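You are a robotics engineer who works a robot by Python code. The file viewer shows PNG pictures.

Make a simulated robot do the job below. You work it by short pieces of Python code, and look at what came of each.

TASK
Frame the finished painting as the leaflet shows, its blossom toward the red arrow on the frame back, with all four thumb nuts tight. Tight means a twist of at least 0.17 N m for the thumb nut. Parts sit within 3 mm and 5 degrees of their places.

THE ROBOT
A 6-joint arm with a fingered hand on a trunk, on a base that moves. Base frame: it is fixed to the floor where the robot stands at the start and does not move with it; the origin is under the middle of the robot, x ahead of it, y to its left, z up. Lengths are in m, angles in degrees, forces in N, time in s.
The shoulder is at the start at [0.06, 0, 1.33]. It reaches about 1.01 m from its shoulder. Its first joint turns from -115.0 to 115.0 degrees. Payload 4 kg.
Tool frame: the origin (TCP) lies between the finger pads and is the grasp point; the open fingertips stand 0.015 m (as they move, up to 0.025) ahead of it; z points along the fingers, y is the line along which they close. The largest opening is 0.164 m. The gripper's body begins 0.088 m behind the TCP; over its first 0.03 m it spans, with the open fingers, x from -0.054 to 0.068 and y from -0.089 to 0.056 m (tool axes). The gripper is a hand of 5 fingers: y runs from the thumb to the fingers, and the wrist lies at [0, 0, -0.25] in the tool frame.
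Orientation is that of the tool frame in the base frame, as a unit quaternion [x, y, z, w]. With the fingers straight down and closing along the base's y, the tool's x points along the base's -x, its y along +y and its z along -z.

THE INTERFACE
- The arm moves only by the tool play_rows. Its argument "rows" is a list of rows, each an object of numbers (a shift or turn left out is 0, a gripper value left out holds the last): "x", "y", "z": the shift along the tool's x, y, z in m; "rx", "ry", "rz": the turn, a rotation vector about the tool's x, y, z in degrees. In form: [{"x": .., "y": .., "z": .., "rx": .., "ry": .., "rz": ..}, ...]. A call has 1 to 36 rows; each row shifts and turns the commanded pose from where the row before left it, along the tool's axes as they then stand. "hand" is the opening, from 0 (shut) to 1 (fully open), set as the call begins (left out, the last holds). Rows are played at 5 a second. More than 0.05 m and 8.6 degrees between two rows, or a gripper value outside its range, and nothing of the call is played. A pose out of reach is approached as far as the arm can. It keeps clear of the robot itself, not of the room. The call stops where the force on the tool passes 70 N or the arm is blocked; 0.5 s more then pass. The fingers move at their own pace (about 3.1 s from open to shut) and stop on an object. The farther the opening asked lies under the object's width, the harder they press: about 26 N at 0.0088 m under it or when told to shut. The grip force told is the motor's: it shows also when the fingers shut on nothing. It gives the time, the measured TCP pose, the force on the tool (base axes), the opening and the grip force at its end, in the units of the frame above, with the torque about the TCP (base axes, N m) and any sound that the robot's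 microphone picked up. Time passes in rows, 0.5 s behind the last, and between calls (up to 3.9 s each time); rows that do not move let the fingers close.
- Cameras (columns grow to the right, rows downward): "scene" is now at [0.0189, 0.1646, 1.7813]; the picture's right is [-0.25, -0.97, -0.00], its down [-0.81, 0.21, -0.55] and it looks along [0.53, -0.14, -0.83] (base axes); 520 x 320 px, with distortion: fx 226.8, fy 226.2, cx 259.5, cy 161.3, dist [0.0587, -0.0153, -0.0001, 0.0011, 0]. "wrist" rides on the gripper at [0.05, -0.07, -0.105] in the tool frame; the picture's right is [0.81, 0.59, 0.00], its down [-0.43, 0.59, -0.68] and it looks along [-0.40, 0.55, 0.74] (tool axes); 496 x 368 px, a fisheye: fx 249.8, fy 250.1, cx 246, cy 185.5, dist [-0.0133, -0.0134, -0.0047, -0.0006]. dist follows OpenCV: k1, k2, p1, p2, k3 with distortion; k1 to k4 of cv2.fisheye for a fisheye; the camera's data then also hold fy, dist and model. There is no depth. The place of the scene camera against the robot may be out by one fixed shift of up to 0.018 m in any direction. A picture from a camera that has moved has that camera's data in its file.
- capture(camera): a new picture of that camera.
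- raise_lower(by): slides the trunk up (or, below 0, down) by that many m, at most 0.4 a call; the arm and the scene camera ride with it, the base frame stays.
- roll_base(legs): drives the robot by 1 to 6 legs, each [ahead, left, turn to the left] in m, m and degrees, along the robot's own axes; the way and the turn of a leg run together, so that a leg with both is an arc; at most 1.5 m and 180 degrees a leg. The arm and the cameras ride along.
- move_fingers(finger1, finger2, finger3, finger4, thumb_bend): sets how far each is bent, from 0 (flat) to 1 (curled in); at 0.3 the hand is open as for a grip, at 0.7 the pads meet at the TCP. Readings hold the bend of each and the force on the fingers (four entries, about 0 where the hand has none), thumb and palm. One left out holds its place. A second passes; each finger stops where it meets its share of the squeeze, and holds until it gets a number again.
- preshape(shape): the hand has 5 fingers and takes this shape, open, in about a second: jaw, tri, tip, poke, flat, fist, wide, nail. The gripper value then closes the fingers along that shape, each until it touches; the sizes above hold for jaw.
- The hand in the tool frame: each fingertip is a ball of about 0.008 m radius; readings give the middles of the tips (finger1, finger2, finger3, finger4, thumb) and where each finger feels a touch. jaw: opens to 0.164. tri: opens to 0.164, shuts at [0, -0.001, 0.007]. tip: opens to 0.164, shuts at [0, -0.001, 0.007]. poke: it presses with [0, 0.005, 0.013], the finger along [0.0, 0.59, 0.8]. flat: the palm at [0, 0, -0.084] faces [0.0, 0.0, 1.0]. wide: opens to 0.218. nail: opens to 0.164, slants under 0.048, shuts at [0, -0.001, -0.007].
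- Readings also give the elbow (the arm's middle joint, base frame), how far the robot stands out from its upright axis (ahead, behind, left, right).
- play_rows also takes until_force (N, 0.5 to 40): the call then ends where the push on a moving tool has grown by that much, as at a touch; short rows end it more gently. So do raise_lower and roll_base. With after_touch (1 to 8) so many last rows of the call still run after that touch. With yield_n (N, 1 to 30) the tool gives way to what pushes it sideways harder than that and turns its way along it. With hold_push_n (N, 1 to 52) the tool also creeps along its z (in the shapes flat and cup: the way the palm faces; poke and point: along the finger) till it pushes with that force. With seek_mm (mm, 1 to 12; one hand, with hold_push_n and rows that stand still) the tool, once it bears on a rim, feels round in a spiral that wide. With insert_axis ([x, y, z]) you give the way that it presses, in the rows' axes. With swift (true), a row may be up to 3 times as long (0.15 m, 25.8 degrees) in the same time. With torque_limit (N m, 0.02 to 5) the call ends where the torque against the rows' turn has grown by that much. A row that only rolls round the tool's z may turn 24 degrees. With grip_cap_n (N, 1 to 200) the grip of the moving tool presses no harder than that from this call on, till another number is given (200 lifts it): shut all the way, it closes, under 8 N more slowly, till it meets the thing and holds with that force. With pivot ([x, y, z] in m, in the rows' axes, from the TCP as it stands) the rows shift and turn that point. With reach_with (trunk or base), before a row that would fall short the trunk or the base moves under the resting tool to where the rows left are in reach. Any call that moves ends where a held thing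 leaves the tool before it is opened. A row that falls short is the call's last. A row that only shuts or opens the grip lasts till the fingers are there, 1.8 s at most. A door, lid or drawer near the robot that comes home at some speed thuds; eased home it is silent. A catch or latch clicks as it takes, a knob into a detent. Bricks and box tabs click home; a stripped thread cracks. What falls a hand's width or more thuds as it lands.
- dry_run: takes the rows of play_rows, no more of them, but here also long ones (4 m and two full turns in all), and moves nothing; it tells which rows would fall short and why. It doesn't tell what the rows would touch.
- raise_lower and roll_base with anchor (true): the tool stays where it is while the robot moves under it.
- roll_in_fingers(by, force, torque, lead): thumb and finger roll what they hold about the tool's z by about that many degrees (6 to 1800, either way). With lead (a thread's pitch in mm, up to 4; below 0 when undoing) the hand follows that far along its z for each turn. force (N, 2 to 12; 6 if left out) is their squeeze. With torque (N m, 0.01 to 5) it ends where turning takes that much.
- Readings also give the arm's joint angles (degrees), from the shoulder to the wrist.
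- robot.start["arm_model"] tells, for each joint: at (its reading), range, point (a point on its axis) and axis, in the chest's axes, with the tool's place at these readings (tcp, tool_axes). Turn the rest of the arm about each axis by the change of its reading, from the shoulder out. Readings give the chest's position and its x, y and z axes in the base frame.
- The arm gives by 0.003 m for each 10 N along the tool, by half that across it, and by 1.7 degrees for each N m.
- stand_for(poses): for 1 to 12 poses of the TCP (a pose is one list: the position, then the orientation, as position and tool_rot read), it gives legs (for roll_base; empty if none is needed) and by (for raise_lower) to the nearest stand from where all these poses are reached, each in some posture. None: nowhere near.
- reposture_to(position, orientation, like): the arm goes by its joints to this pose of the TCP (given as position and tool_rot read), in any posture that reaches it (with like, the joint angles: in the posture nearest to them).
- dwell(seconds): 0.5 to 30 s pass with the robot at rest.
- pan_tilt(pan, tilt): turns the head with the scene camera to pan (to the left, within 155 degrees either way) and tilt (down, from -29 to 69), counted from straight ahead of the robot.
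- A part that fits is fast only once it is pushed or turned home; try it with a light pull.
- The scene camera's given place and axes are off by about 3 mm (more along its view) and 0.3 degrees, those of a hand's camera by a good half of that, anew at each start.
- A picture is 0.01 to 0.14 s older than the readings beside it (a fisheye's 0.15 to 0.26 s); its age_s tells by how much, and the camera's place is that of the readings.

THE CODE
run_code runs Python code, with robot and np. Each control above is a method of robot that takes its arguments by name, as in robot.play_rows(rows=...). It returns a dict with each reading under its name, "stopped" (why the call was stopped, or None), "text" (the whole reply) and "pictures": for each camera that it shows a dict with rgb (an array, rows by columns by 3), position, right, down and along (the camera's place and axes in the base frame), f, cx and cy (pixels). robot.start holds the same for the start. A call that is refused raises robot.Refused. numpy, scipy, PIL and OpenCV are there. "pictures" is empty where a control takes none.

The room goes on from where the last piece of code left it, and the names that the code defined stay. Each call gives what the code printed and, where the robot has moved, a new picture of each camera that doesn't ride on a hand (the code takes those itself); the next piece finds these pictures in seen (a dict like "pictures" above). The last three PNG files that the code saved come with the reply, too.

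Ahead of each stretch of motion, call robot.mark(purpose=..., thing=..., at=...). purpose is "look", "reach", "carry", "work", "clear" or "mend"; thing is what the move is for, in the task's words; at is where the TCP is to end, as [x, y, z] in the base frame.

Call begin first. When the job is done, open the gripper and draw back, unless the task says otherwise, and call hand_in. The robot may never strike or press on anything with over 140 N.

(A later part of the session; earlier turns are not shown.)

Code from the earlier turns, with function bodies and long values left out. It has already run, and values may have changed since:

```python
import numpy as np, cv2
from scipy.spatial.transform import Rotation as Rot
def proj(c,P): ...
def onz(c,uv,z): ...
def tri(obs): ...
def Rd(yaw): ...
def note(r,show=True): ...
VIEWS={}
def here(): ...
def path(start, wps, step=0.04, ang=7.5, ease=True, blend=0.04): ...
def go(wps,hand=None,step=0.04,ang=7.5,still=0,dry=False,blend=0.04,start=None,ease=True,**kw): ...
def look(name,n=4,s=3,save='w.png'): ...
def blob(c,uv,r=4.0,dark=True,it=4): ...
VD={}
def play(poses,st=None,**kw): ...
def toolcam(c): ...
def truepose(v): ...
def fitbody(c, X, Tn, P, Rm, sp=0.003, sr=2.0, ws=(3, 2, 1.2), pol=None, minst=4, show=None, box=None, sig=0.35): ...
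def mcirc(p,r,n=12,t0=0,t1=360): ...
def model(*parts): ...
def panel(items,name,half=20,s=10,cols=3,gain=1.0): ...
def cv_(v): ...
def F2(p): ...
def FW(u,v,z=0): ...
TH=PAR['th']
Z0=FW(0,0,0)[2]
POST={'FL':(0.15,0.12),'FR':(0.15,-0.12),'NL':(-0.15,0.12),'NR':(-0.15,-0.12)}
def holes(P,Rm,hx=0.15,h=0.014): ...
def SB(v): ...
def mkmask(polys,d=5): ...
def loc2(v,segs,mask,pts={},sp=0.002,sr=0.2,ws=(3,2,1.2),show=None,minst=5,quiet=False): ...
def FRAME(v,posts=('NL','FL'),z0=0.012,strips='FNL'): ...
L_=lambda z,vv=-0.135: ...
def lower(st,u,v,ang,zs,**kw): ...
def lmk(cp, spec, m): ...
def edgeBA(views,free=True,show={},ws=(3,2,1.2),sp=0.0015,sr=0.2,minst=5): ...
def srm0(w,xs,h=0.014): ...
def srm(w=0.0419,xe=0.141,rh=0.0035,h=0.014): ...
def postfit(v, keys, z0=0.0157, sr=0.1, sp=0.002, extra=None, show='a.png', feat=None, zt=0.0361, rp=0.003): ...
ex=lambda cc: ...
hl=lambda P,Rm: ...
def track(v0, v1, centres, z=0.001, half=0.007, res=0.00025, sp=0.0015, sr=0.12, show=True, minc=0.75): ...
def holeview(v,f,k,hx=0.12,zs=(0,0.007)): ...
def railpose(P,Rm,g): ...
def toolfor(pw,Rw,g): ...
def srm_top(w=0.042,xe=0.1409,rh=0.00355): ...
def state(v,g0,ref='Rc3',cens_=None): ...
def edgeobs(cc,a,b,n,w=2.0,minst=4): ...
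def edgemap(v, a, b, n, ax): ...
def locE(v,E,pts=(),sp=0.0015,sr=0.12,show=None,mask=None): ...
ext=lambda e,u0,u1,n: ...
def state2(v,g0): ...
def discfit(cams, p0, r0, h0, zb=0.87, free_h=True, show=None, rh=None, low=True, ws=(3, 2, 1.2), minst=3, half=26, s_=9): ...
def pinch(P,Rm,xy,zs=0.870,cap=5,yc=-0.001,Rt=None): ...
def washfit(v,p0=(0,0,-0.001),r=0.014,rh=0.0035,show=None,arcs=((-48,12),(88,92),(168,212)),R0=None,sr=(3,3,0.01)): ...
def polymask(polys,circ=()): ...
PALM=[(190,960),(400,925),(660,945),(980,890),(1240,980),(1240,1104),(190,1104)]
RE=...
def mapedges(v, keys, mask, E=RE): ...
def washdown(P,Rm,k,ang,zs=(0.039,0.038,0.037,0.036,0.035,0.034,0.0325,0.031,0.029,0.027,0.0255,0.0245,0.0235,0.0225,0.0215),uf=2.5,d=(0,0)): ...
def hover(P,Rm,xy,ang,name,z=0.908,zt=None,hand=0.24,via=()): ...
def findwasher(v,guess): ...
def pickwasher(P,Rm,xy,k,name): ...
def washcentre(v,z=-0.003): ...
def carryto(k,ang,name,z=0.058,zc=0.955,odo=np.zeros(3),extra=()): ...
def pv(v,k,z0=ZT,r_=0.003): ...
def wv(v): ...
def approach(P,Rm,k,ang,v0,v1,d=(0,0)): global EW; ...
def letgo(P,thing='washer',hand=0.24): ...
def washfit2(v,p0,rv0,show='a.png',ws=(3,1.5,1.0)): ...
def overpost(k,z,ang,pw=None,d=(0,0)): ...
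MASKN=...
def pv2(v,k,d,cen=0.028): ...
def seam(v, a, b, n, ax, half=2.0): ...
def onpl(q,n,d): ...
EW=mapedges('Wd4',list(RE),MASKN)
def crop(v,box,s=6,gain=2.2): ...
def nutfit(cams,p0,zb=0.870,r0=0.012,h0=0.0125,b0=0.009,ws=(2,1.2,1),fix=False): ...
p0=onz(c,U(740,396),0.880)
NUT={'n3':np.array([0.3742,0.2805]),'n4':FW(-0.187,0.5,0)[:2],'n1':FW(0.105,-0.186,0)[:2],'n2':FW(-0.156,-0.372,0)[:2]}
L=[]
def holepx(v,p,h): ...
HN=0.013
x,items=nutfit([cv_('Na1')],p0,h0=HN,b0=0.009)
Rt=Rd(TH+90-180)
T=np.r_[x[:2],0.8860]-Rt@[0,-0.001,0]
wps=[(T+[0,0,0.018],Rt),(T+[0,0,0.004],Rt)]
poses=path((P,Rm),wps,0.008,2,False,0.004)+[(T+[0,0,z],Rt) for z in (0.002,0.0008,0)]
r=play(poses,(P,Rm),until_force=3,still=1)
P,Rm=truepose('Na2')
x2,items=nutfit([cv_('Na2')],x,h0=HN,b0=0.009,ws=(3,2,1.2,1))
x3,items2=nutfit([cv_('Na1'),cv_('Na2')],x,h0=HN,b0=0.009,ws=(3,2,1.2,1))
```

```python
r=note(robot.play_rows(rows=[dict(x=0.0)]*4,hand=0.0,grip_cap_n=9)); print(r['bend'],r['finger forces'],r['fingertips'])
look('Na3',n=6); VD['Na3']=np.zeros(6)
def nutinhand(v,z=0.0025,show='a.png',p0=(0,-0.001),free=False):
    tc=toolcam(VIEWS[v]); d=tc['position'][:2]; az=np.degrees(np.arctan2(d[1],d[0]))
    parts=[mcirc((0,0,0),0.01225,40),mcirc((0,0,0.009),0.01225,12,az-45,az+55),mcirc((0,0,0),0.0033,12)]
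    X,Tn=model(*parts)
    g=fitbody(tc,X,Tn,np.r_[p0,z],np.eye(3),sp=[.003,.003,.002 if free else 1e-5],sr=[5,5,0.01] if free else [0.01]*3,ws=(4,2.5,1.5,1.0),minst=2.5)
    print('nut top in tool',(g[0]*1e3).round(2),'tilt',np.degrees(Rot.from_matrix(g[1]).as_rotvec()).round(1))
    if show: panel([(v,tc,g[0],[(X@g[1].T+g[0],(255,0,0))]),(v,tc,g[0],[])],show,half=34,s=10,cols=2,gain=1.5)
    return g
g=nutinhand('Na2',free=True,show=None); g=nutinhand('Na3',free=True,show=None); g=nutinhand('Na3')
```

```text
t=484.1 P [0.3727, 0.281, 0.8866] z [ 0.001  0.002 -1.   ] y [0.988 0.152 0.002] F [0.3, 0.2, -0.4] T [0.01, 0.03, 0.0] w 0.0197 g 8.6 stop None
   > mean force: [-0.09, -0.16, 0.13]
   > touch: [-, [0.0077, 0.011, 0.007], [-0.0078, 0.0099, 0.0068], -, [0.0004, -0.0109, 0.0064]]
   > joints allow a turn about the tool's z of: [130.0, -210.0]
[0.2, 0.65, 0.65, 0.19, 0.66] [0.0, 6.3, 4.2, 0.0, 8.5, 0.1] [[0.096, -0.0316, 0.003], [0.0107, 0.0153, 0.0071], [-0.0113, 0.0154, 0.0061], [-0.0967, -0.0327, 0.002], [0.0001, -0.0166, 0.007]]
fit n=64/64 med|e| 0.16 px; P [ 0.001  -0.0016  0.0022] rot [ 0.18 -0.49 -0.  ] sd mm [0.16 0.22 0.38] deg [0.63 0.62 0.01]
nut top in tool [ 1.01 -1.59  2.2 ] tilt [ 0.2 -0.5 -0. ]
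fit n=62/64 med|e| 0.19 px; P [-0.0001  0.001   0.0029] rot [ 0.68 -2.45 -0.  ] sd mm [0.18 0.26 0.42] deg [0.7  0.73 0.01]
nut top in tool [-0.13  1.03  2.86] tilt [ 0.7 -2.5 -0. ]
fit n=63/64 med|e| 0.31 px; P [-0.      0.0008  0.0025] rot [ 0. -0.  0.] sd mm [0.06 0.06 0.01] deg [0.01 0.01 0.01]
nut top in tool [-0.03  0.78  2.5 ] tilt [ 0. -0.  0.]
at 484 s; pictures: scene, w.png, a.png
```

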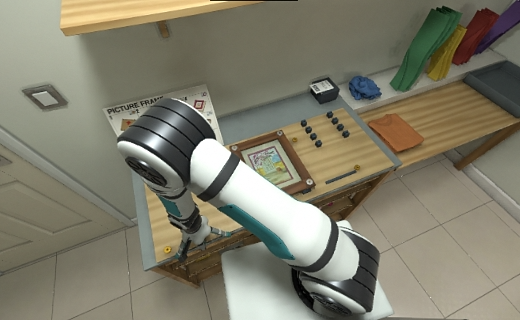

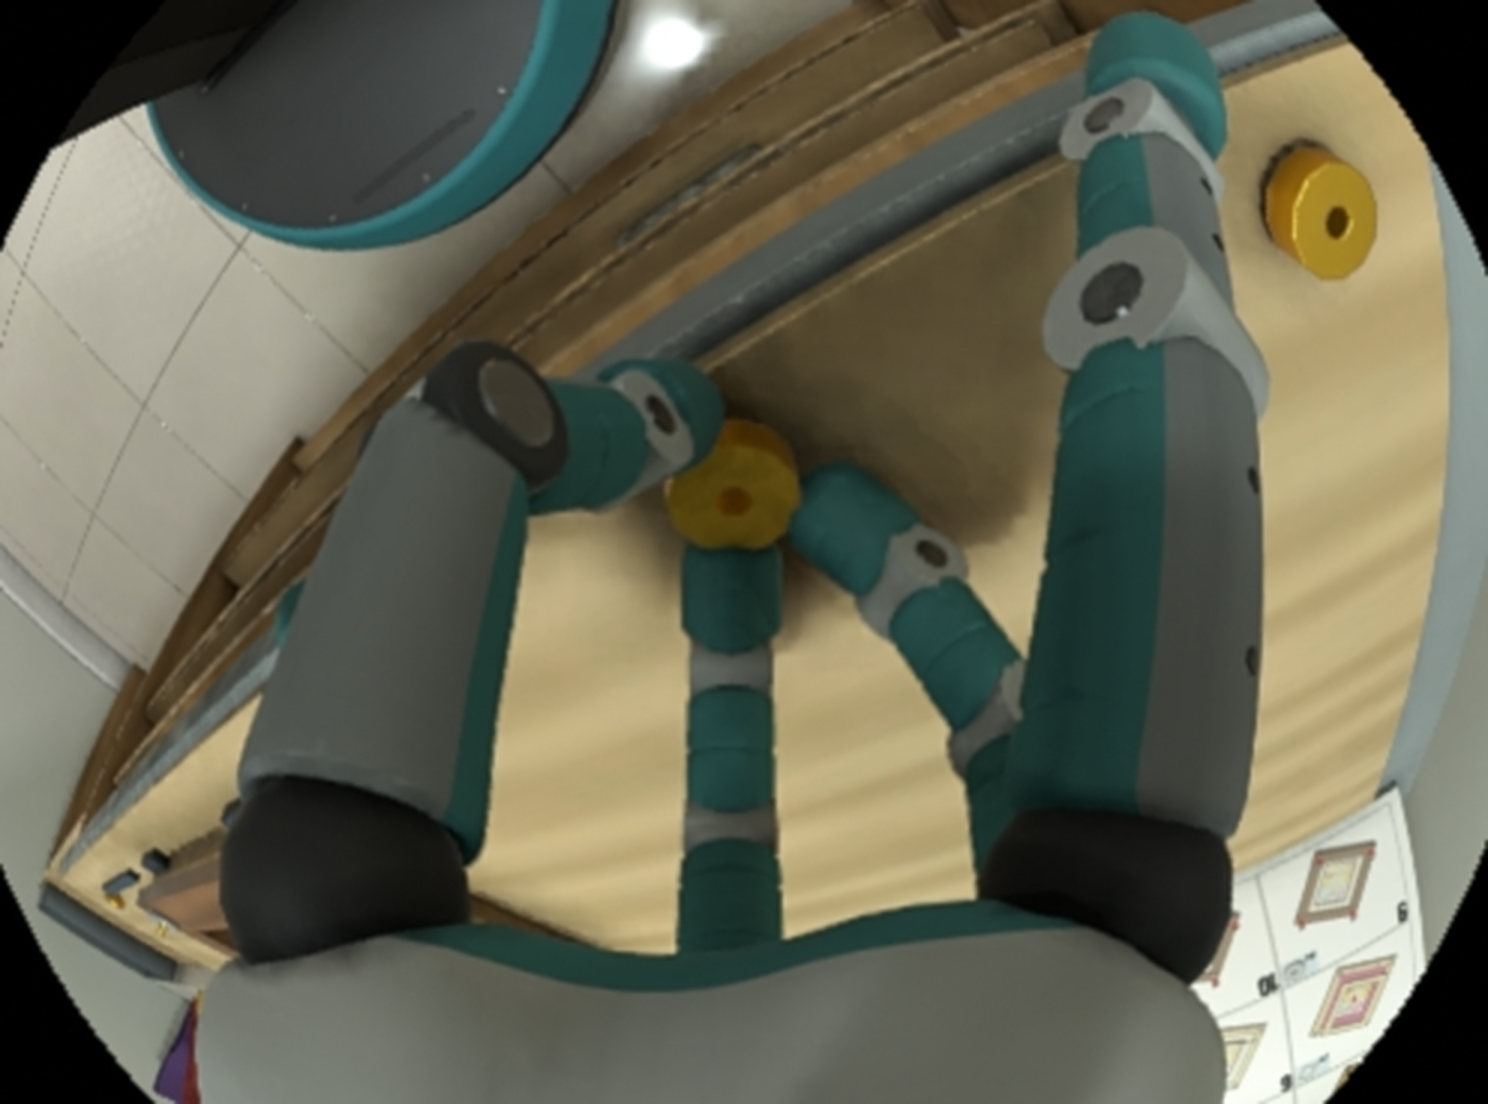

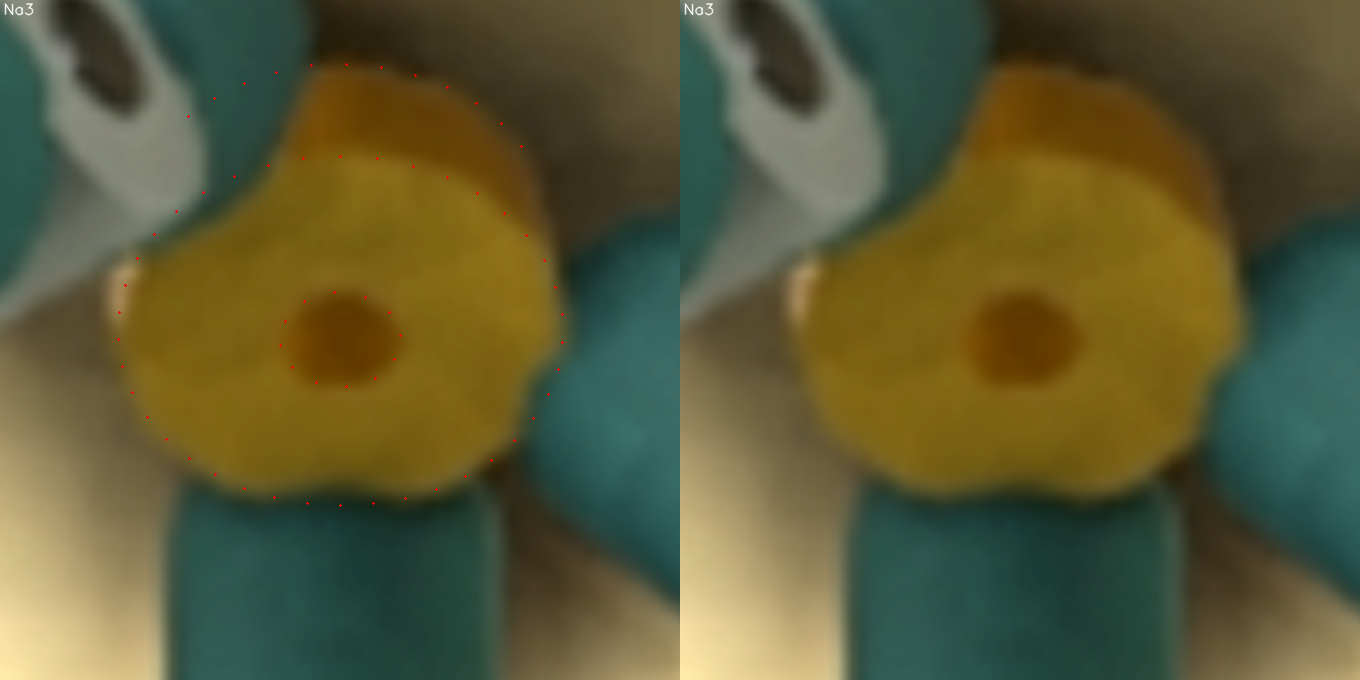

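```python
MASKN_nail=MASKN
TT_=[(215,780),(240,730),(395,415),(420,360),(470,330),(535,340),(568,372),(600,348),(680,345),(735,395),(725,450),(665,505),(540,535),(495,860),(475,935),(225,975),(210,850)]
T3_=[(672,540),(792,540),(792,965),(668,965)]
T2_=[(780,490),(828,450),(895,465),(980,555),(1035,655),(1045,845),(955,835),(935,745),(850,615),(780,555)]
T1_=[(1030,20),(1160,0),(1240,50),(1245,290),(1285,380),(1275,830),(1245,870),(1245,995),(965,925),(970,820),(990,790),(1020,400),(1000,300),(1020,250),(1010,120)]
MASKT=polymask([TT_,T3_,T2_,T1_,PALM],[(735,485,82)]); MASKN=MASKT
PW=np.array([0.0,0.0008,0.0155]); RW=np.eye(3)
robot.mark(purpose='carry',thing='thumb nut',at=[float(a) for a in overpost('NL',0.035,85)[0]])
P,Rm=here(); Pt,Rt=overpost('NL',0.060,85); d=P-Pt; d[2]=0; d/=np.linalg.norm(d)
wps=[(P+[0,0,0.02],Rm),(np.r_[(P-0.03*d)[:2],0.945],Rm),(np.r_[(Pt+0.06*d)[:2],0.968],Rt),(Pt,Rt)]
r=go(wps,start=(P,Rm),step=0.025,blend=0.02,still=3); print(r['bend'],r['finger forces'])
look('Na4',n=8); VD['Na4']=np.zeros(6)
P,Rm=locE('Na4',list(RE.values()),mask=MASKT,show='b.png',sr=0.15,sp=0.003)
g=nutinhand('Na4',free=True,show=None); g=nutinhand('Na4',show=None)
def pvn(v,k,d=(0,0),cen=0.034):
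    cc=cv_(v); p=np.array(POST[k])+d
    return (v+' '+k,cc,FW(*p,cen),[(mcirc(FW(*p,0.0277),0.014,48)[0],(255,0,0)),(mcirc(FW(*p,0.0277),0.003,20)[0],(0,255,0)),(mcirc(FW(*p,0.0361),0.0025,16)[0],(255,0,255))])
it=pvn('Na4','NL'); panel([it,(it[0],it[1],it[2],[])],'a.png',half=30,s=11,cols=2,gain=1.5)
```

```text
t=487.6 P [0.4476, 0.0333, 0.9574] z [-0.003  0.003 -1.   ] y [ 0.998  0.057 -0.003] F [0.5, -0.8, -1.1] T [0.0, 0.02, -0.01] w 0.0199 g 8.8 stop None
   > mean force: [0.17, -0.15, -0.64]
   > touch: [-, [0.0081, 0.011, 0.0074], [-0.007, 0.0103, 0.0049], -, [0.0022, -0.0122, 0.0066]]
   > joints allow a turn about the tool's z of: [160.0, -180.0]
   cam-TCP [0.4488 0.0345 0.959 ] err mm [-0.5 -1.2  0.9] deg [0.14 0.24 0.04]
[0.2, 0.65, 0.66, 0.18, 0.66] [0.1, 6.7, 4.2, 0.0, 8.4, 0.0]
[(5, -0.1), (10, -0.01), (5, 0.1), (19, 0.02), (21, -0.01), (18, -0.02), (20, -0.04)] vd [-1.4 -0.3 -0.7] [ 0.14 -0.04  0.27] sd [0.2  0.25 0.93] pose [-0.1526  0.1195  0.0757] yaw-TH -94.69 [0.28 0.2 ]
fit n=62/64 med|e| 0.36 px; P [-0.0004  0.001   0.003 ] rot [ 0.6  -0.26  0.  ] sd mm [0.23 0.34 0.53] deg [0.85 0.77 0.01]
nut top in tool [-0.42  1.02  3.03] tilt [ 0.6 -0.3  0. ]
fit n=62/64 med|e| 0.32 px; P [-0.0002  0.0007  0.0025] rot [ 0.  0. -0.] sd mm [0.06 0.08 0.01] deg [0.01 0.01 0.01]
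nut top in tool [-0.21  0.67  2.5 ] tilt [ 0.  0. -0.]
at 488 s; pictures: scene, w.png, b.png, a.png
```

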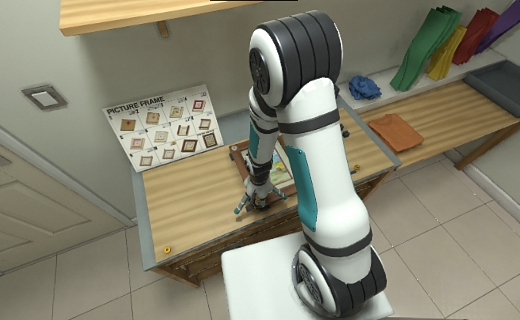

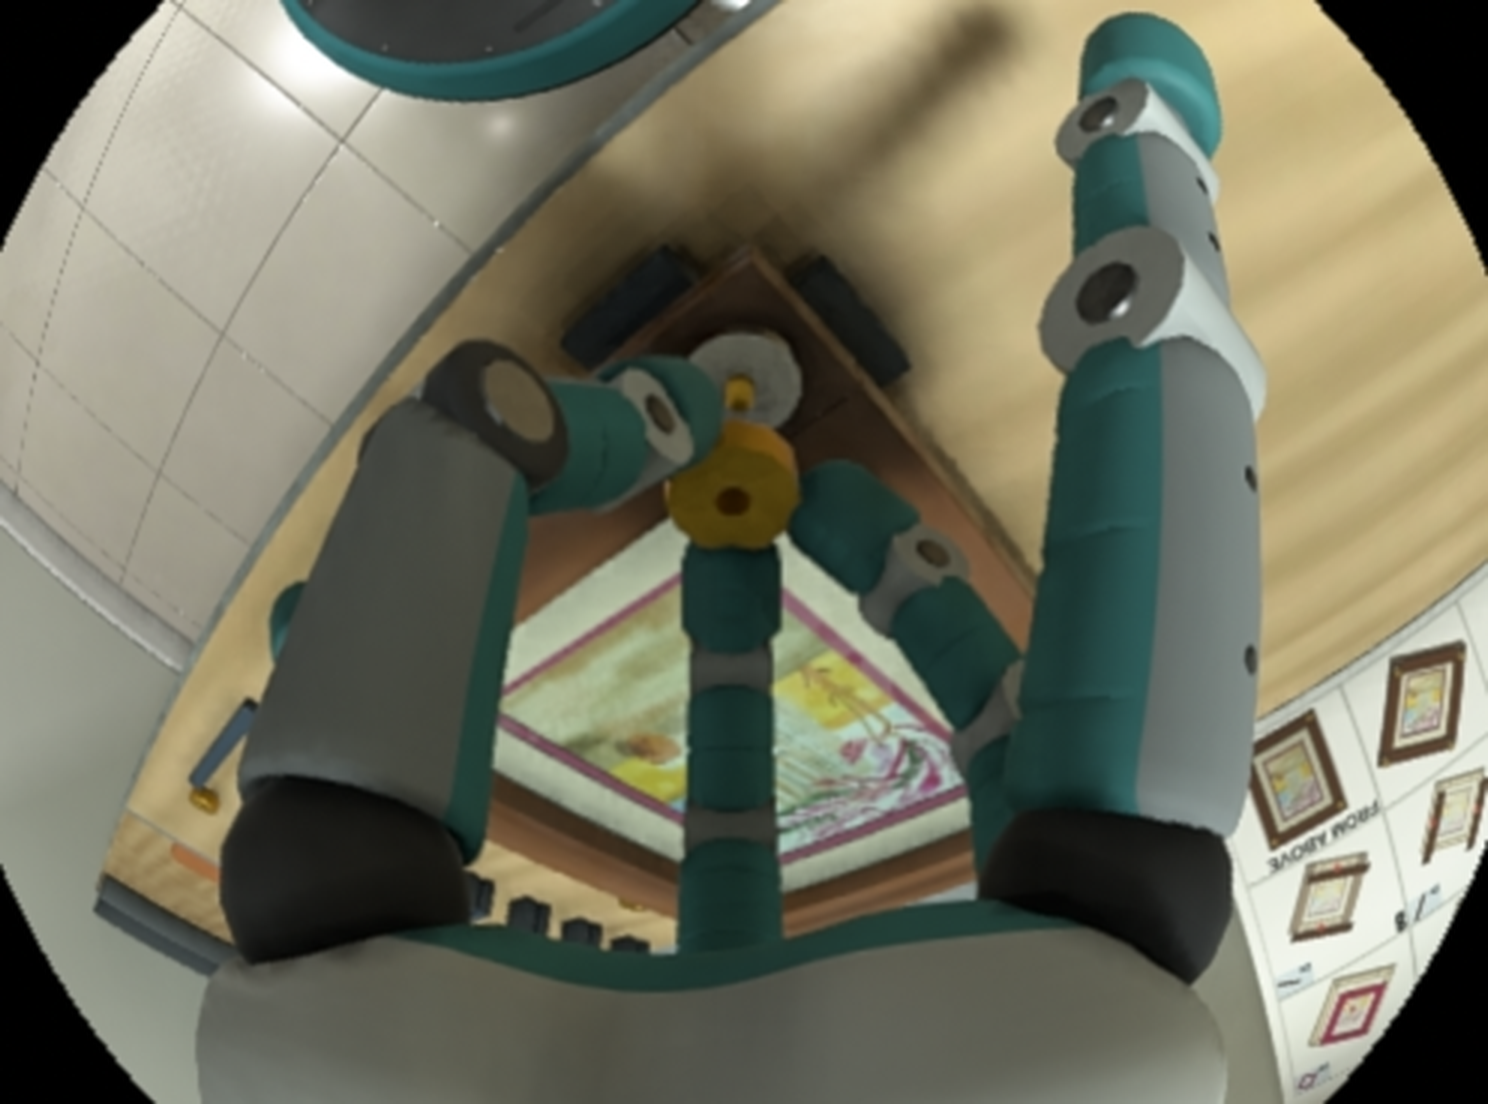

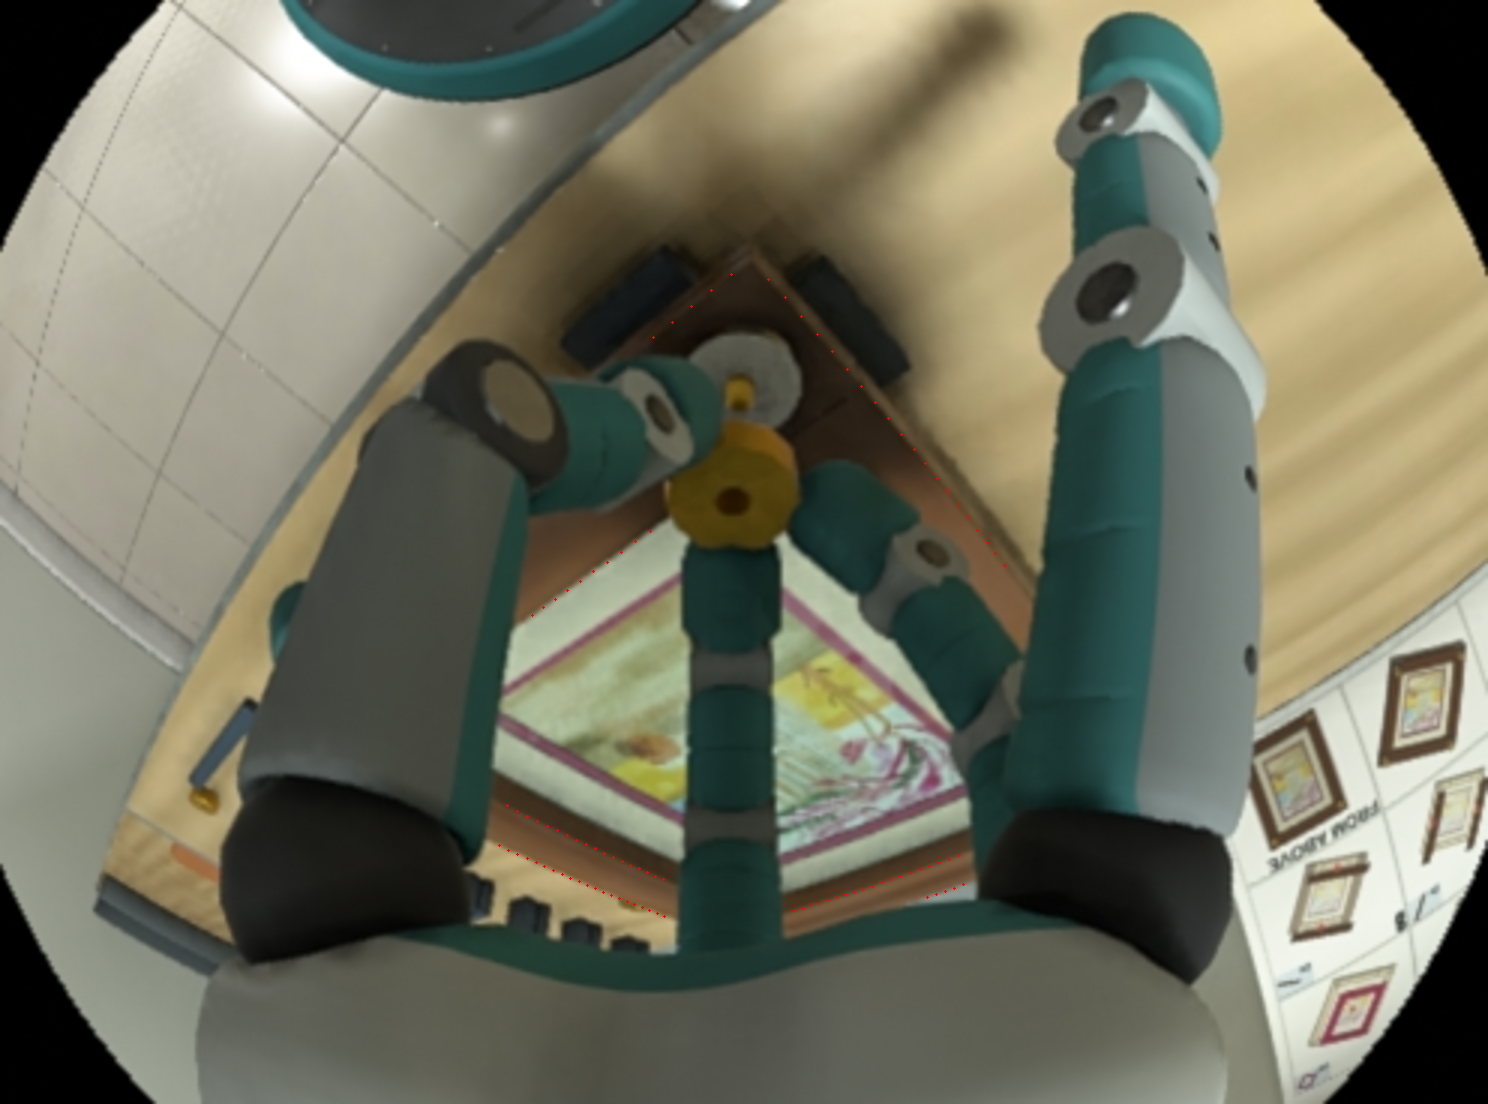

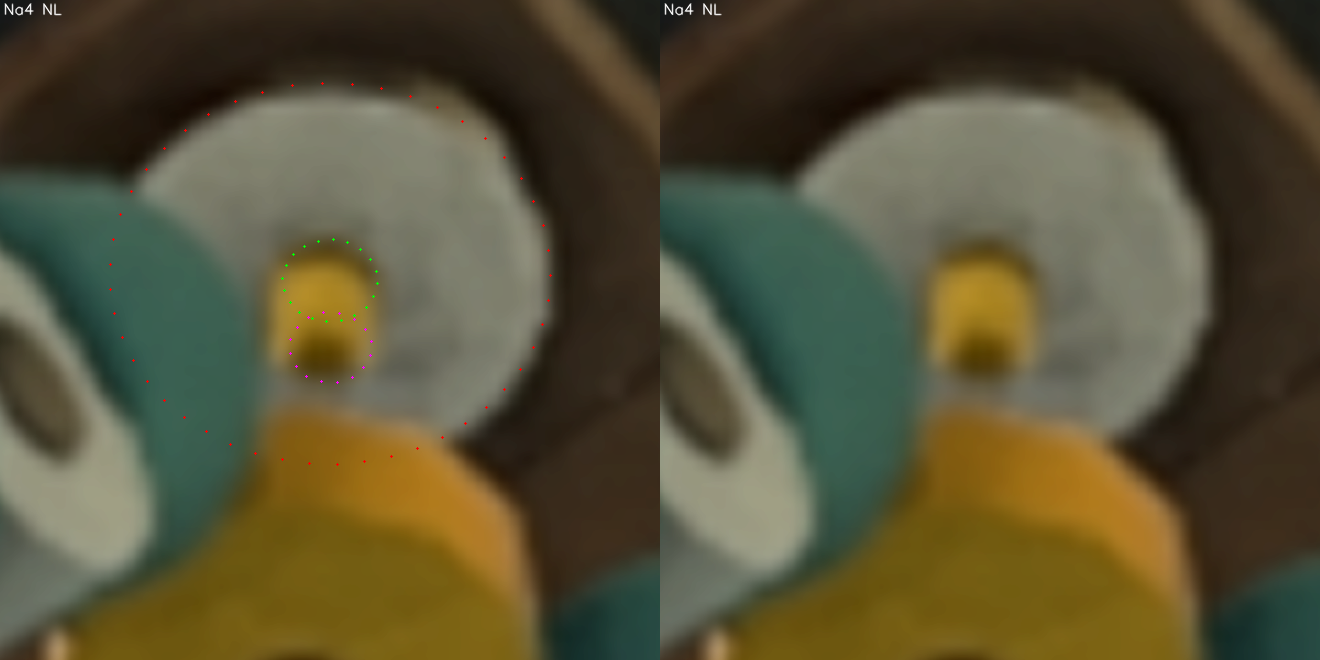

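```python
def postD(v,k,px,py,z=0.0361,s=11,half=30,cen=0.034):
    cc=cv_(v); uv0=proj(cc,FW(*POST[k],cen))[0]; uv=uv0+(np.array([px,py])-half*s)/s
    return F2(onz(cc,uv,Z0+z))[:2]-np.array(POST[k])
D=postD('Na4','NL',322,352); print(D*1e3, postD('Na4','NL',324,290,z=0.0277)*1e3)
PW=np.array([-0.0002,0.0007,0.0155])
def napproach(P,Rm,k,ang,v0,v1,d,z=0.0395):
    global EW
    EW=mapedges(v0,list(RE),MASKT)
    Pt,Rt=overpost(k,z,ang,d=d); A=overpost(k,z+0.006,ang,d=d)[0]
    r=go([(A,Rt),(Pt,Rt)],start=(P,Rm),step=0.005,ang=1,blend=0.003,still=3)
    look(v1,n=8); VD[v1]=np.r_[VD[v0][:3]*0.5,0,0,0]
    P,Rm=locE(v1,EW,mask=MASKT,sr=0.15,show='b.png'); nutinhand(v1,show=None); print('off mm',((F2(P+Rm@PW)-np.r_[np.array(POST[k])+d,0])*1e3).round(1)); return P,Rm
P,Rm=napproach(P,Rm,'NL',85,'Na4','Na5',D)
```

```text
[-0.0619 -0.5985] [ 0.3058 -0.7243]
t=489.7 P [0.4499, 0.034, 0.9366] z [ 0.004 -0.001 -1.   ] y [0.999 0.048 0.004] F [-0.1, 0.2, 0.1] T [0.03, 0.02, 0.01] w 0.0193 g 9.7 stop None
   > mean force: [0.02, -0.1, -0.39]
   > touch: [-, [0.0077, 0.0115, 0.0068], [-0.0077, 0.0105, 0.0058], -, [0.0001, -0.0123, 0.0063]]
   > joints allow a turn about the tool's z of: [160.0, -180.0]
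   cam-TCP [0.4512 0.0364 0.9369] err mm [ 1.8  1.2 -0.7] deg [-0.02 -0.19 -0.53]
[(3, -0.29), (11, 0.09), (4, 0.04), (21, -0.02), (18, -0.01), (16, 0.01)] vd [-1.8 -1.6  0.7] [ 0.08 -0.01  0.34] sd [0.29 0.23 0.79] pose [-0.1505  0.1198  0.0549] yaw-TH -95.20 [ 0.06 -0.2 ]
fit n=62/64 med|e| 0.40 px; P [-0.      0.0007  0.0025] rot [ 0. -0.  0.] sd mm [0.06 0.07 0.01] deg [0.01 0.01 0.01]
nut top in tool [-0.01  0.65  2.5 ] tilt [ 0. -0.  0.]
off mm [ 0.3  0.1 39.4]
at 490 s; pictures: scene, w.png, b.png
```

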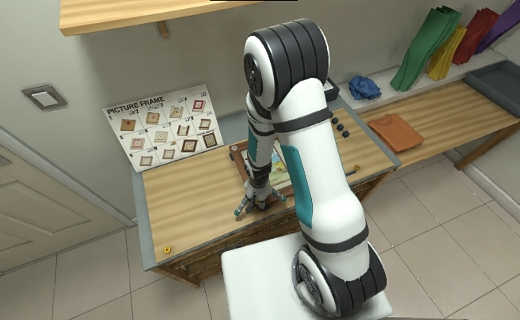

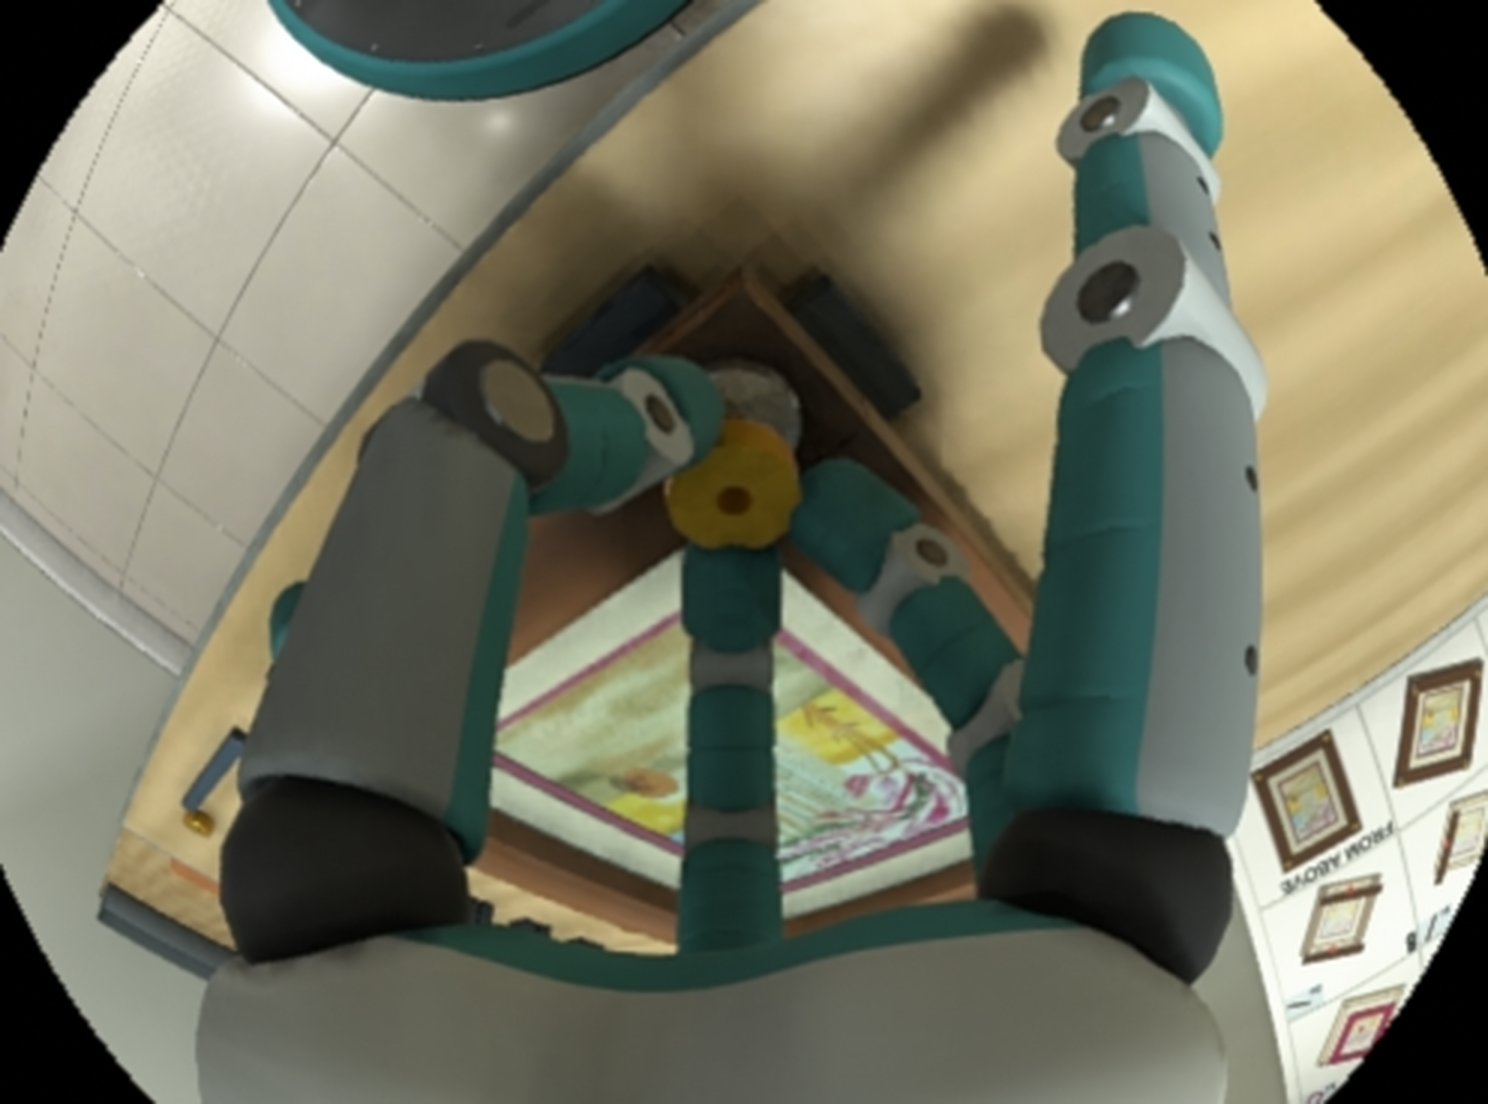

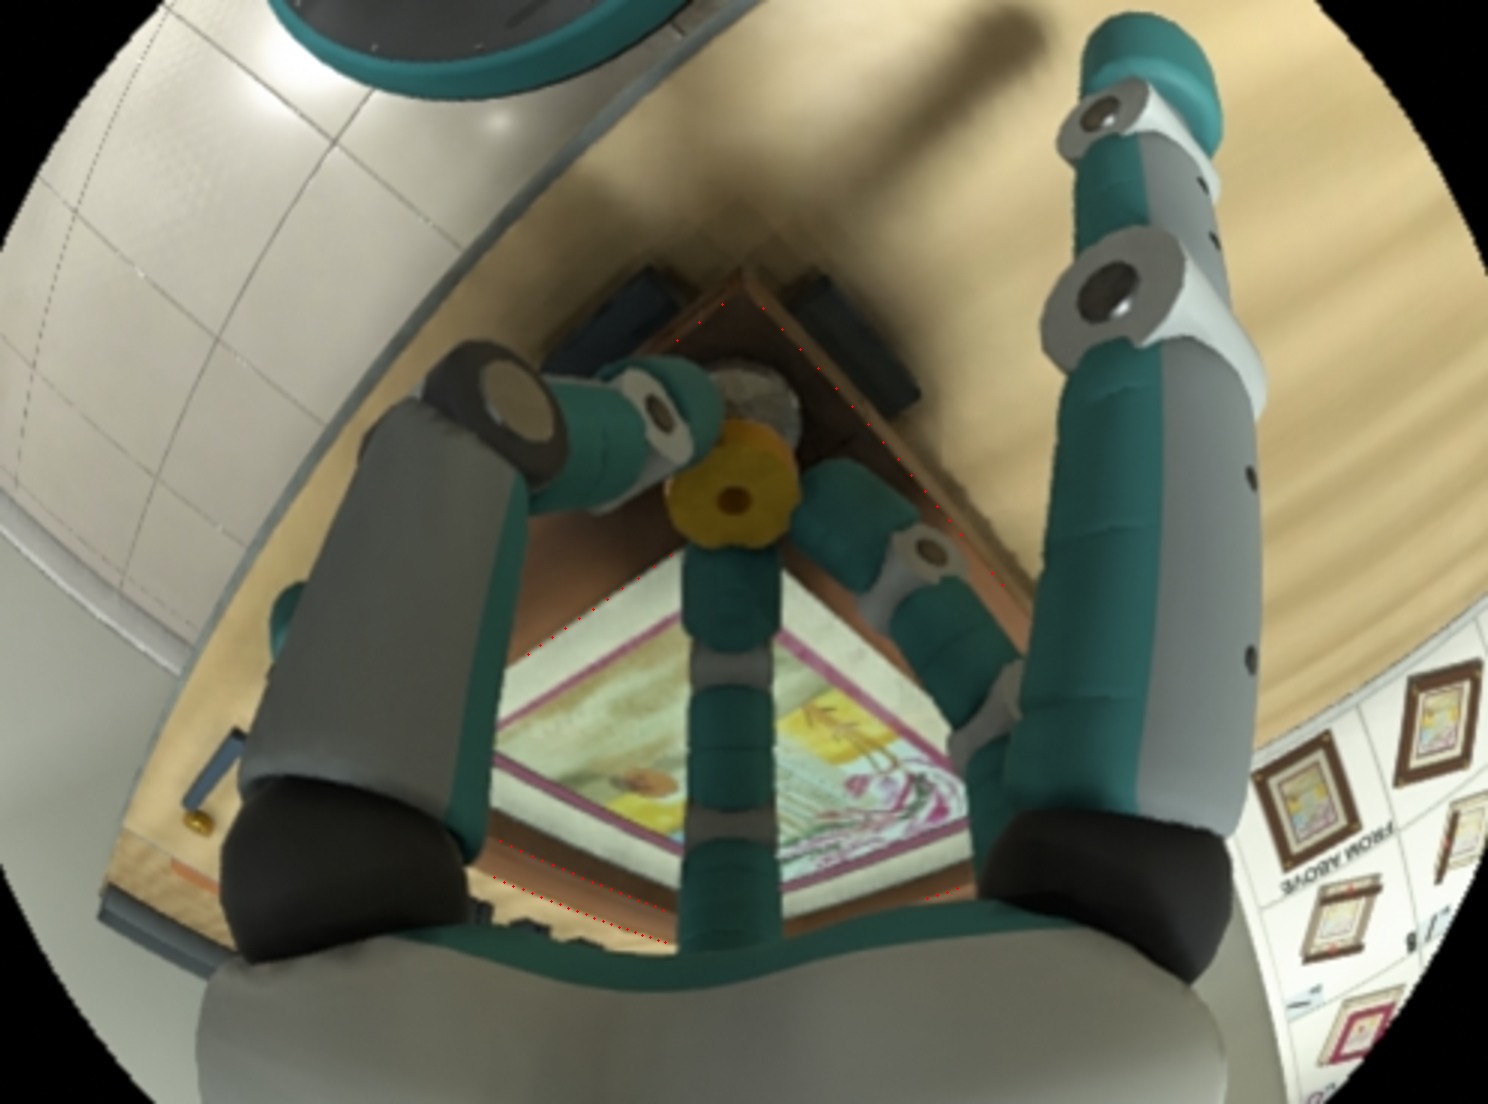

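```python
ZS=(0.0385,0.0375,0.0365,0.0358,0.0351,0.0344,0.0337,0.033,0.032,0.031,0.030,0.029,0.028,0.027)
r=washdown(P,Rm,'NL',85,ZS,uf=3.0,d=D)
look('Na6',n=8); VD['Na6']=np.r_[VD['Na5'][:3]*0.5,0,0,0]
P,Rm=locE('Na6',EW,mask=MASKT,sr=0.15); g=nutinhand('Na6',free=True,show=None); g=nutinhand('Na6'); print('off mm',((F2(P+Rm@PW)-np.r_[np.array(POST['NL'])+D,0])*1e3).round(1)); print(r['text'])
```

```text
t=492.3 P [0.4497, 0.035, 0.9302] z [ 0.002 -0.01  -1.   ] y [0.999 0.05  0.001] F [1.1, 0.3, -0.4] T [0.02, 0.0, 0.02] w 0.0184 g 9.3 stop stopped in row 10: the force on the tool changed by as much as was asked; the commanded pose now lies on the row's line, as far along as the tool got
   > touch: [-, [0.0067, 0.011, 0.007], [-0.0082, 0.0108, 0.0064], -, [0.0012, -0.0122, 0.0068]]
   > joints allow a turn about the tool's z of: [160.0, -180.0]
   > stopped in row 10: the force on the tool changed by as much as was asked; the commanded pose now lies on the row's line, as far along as the tool got
   cam-TCP [0.4501 0.036  0.9302] yaw -87.31
[0.19, 0.65, 0.65, 0.18, 0.66] [0.0, 6.9, 4.0, 0.0, 7.6, 0.0]
[(2, -0.24), (11, 0.08), (17, -0.01), (18, -0.01), (8, 0.01)] vd [-0.8 -1.2  0. ] [0.03 0.07 0.37] sd [0.42 0.29 0.76] pose [-0.1507  0.1197  0.0475] yaw-TH -95.19 [-0.56 -0.02]
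fit n=62/64 med|e| 0.26 px; P [-0.0003  0.0006  0.0026] rot [ 1.33  0.02 -0.  ] sd mm [0.22 0.32 0.5 ] deg [0.76 0.69 0.01]
nut top in tool [-0.26  0.6   2.64] tilt [ 1.3  0.  -0. ]
fit n=62/64 med|e| 0.24 px; P [-0.0002  0.0005  0.0025] rot [ 0.  0. -0.] sd mm [0.05 0.06 0.01] deg [0.01 0.01 0.01]
nut top in tool [-0.21  0.51  2.5 ] tilt [ 0.  0. -0.]
off mm [ 0.  -0.1 32. ]
clock: 492.3
position: [0.4497, 0.035, 0.9302]
tool_rot: [0.689, 0.724, -0.003, 0.004]
ft_force: [1.1, 0.3, -0.4]
ft_torque: [0.02, 0.0, 0.02]
width: 0.0184
gripper_force: 9.3
shape: tip
bend: [0.19, 0.65, 0.65, 0.18, 0.66]
finger forces: [0.0, 6.9, 4.0, 0.0, 7.6, 0.0]
fingertips: [[0.0958, -0.0316, 0.0021], [0.0109, 0.0154, 0.0074], [-0.0108, 0.0145, 0.0064], [-0.0979, -0.0317, 0.0011], [0.0001, -0.0166, 0.007]]
touch: [-, [0.0067, 0.011, 0.007], [-0.0082, 0.0108, 0.0064], -, [0.0012, -0.0122, 0.0068]]
joint angles: [-11.3, 39.4, 0.0, 133.8, -4.4, 6.9, 12.9]
elbow: [0.3635, 0.0154, 1.5749]
joints allow a turn about the tool's z of: [160.0, -180.0]
trunk travel left (down, up): [-0.858, 0.132]
robot x, y, heading: [0.0516, -0.028, 0.1]
stands out: [0.453, 0.343, 0.308, 0.308]
chest position: [0.0564, -0.0295, 1.3291]
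chest axes: [[1.0, 0.0, -0.0015], [0.0, 1.0, -0.0012], [0.0015, 0.0012, 1.0]]
head pan, tilt: [-14.6, 56.6]
stopped in row 10: the force on the tool changed by as much as was asked; the commanded pose now lies on the row's line, as far along as the tool got
at 492 s; pictures: scene, w.png, a.png
```

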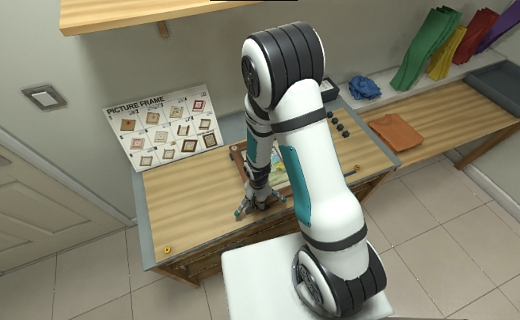

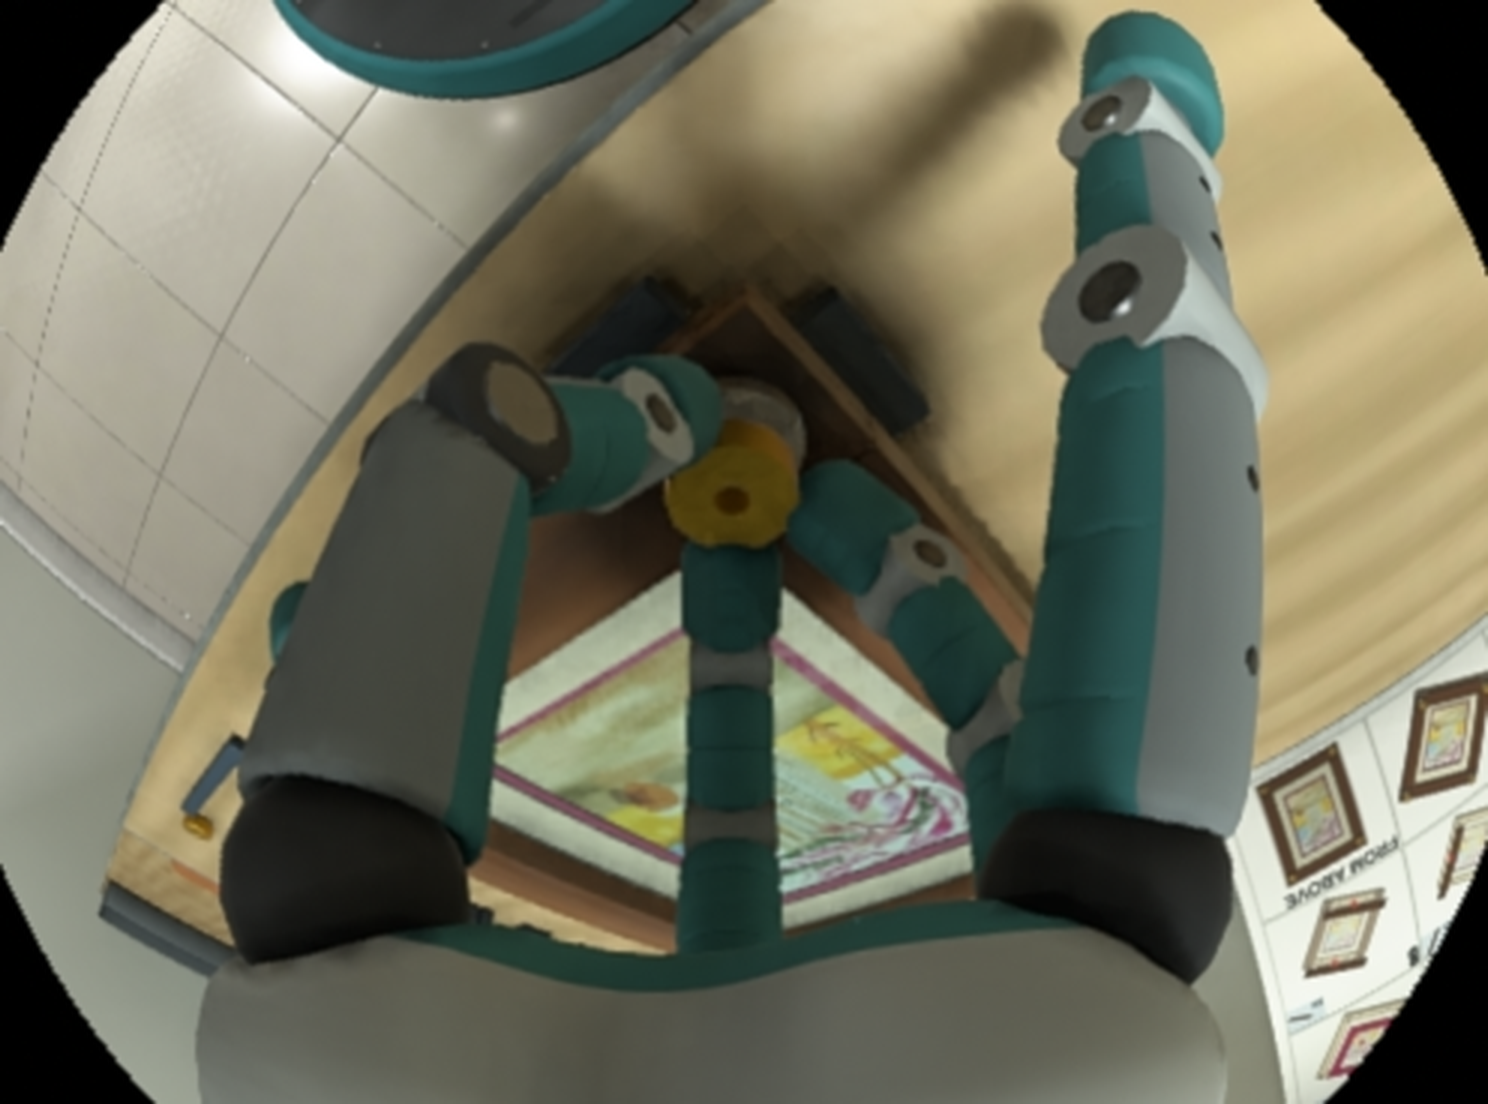

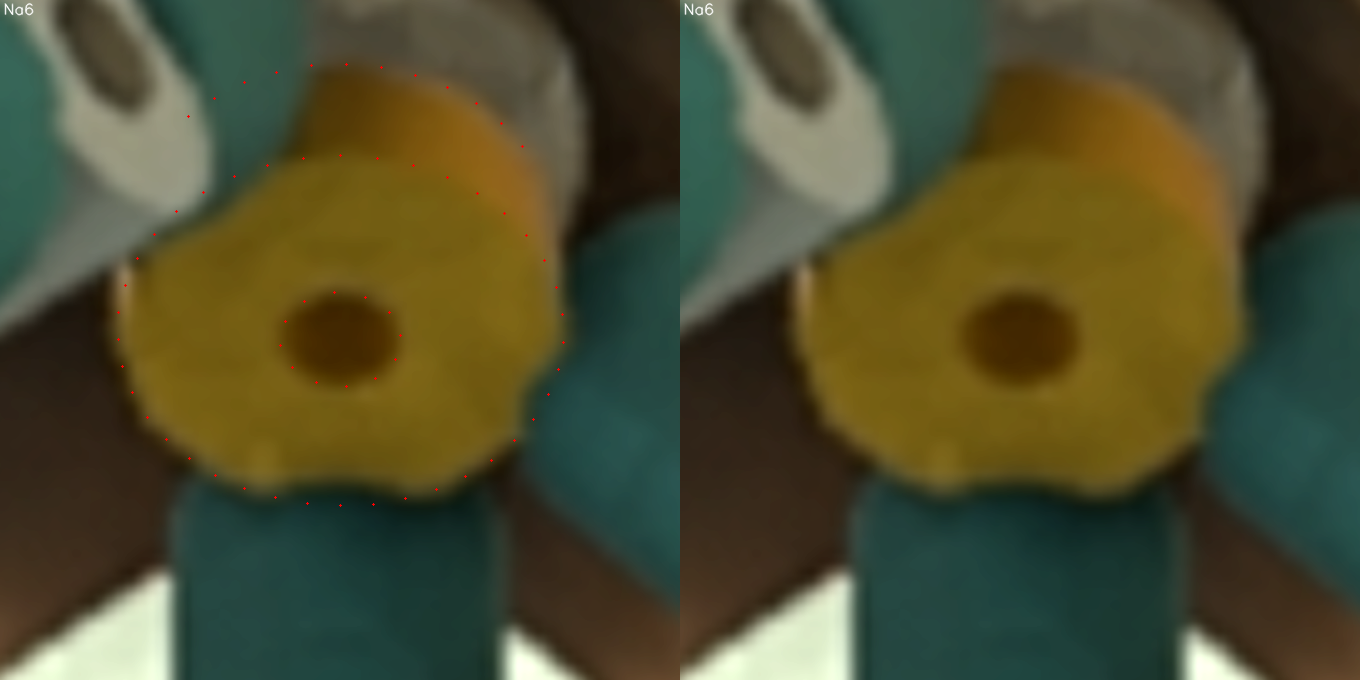

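```python
robot.mark(purpose='work',thing='thumb nut',at=[float(a) for a in P-[0,0,0.004]])
r=note(robot.play_rows(rows=[dict(z=0.0003)],grip_cap_n=200,hand=0.115)); print(r['finger forces'])
r=note(robot.roll_in_fingers(by=720,lead=1.0,torque=0.25,force=6)); print(r['text'])
look('Na7',n=8); VD['Na7']=np.r_[VD['Na6'][:3]*0.5,0,0,0]
P,Rm=locE('Na7',EW,mask=MASKT,sr=0.15); g=nutinhand('Na7',free=True); print('nut top in frame',((F2(P+Rm@g[0])-np.r_[np.array(POST['NL'])+D,0])*1e3).round(1))
```

```text
t=493.0 P [0.4494, 0.0354, 0.9305] z [ 0.002 -0.01  -1.   ] y [0.999 0.05  0.001] F [0.1, 1.4, 0.7] T [-0.01, -0.02, -0.01] w 0.0189 g 0.0 stop None
   > touch: [-, [0.0079, 0.0104, 0.0079], [-0.0083, 0.0093, 0.0073], -, [0.0016, -0.0104, 0.0079]]
   > joints allow a turn about the tool's z of: [160.0, -180.0]
[0.0, 1.2, 0.6, 0.0, 0.3, 0.0]
t=542.5 P [0.4507, 0.0352, 0.9271] z [ 0.009 -0.014 -1.   ] y [0.999 0.044 0.008] F [0.7, 0.0, 0.6] T [-0.02, 0.02, 0.01] w 0.0275 g 0.0 stop None
   > mean force: [-0.42, -0.07, -0.02]
   > fingers rolled: 720.0
   > strokes: 6
clock: 542.5
position: [0.4507, 0.0352, 0.9271]
tool_rot: [0.691, 0.722, -0.002, 0.008]
ft_force: [0.7, 0.0, 0.6]
mean force: [-0.42, -0.07, -0.02]
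ft_torque: [-0.02, 0.02, 0.01]
width: 0.0275
gripper_force: 0.0
shape: tip
bend: [0.0, 0.63, 0.63, 0.02, 0.63]
finger forces: [0.1, 0.0, 0.0, 0.0, 0.1, 0.0]
fingertips: [[0.1125, -0.0368, -0.0097], [0.0126, 0.0181, 0.0065], [-0.0125, 0.0176, 0.0072], [-0.1102, -0.036, -0.008], [-0.0003, -0.0221, 0.0075]]
joint angles: [-11.6, 39.8, 0.0, 133.8, -7.5, 6.1, 16.4]
elbow: [0.3647, 0.0187, 1.5769]
trunk travel left (down, up): [-0.858, 0.132]
robot x, y, heading: [0.0516, -0.028, 0.1]
stands out: [0.455, 0.343, 0.308, 0.308]
chest position: [0.0561, -0.0295, 1.3291]
chest axes: [[1.0, 0.0, -0.0013], [0.0, 1.0, -0.0012], [0.0013, 0.0012, 1.0]]
head pan, tilt: [-14.6, 56.6]
fingers rolled: 720.0
strokes: 6
[(2, -0.24), (11, 0.05), (18, 0.02), (18, -0.06), (7, 0.06)] vd [-0.7 -1.3 -0.3] [0.04 0.06 0.26] sd [0.42 0.29 0.77] pose [-0.1498  0.1203  0.0456] yaw-TH -95.40 [-0.74 -0.52]
fit n=64/64 med|e| 0.27 px; P [-0.0008 -0.0002  0.0027] rot [ 1.12 -0.79 -0.  ] sd mm [0.22 0.3  0.49] deg [0.66 0.81 0.01]
nut top in tool [-0.78 -0.16  2.67] tilt [ 1.1 -0.8 -0. ]
nut top in frame [ 0.1  0.1 42.9]
at 543 s; pictures: scene, w.png, a.png
```

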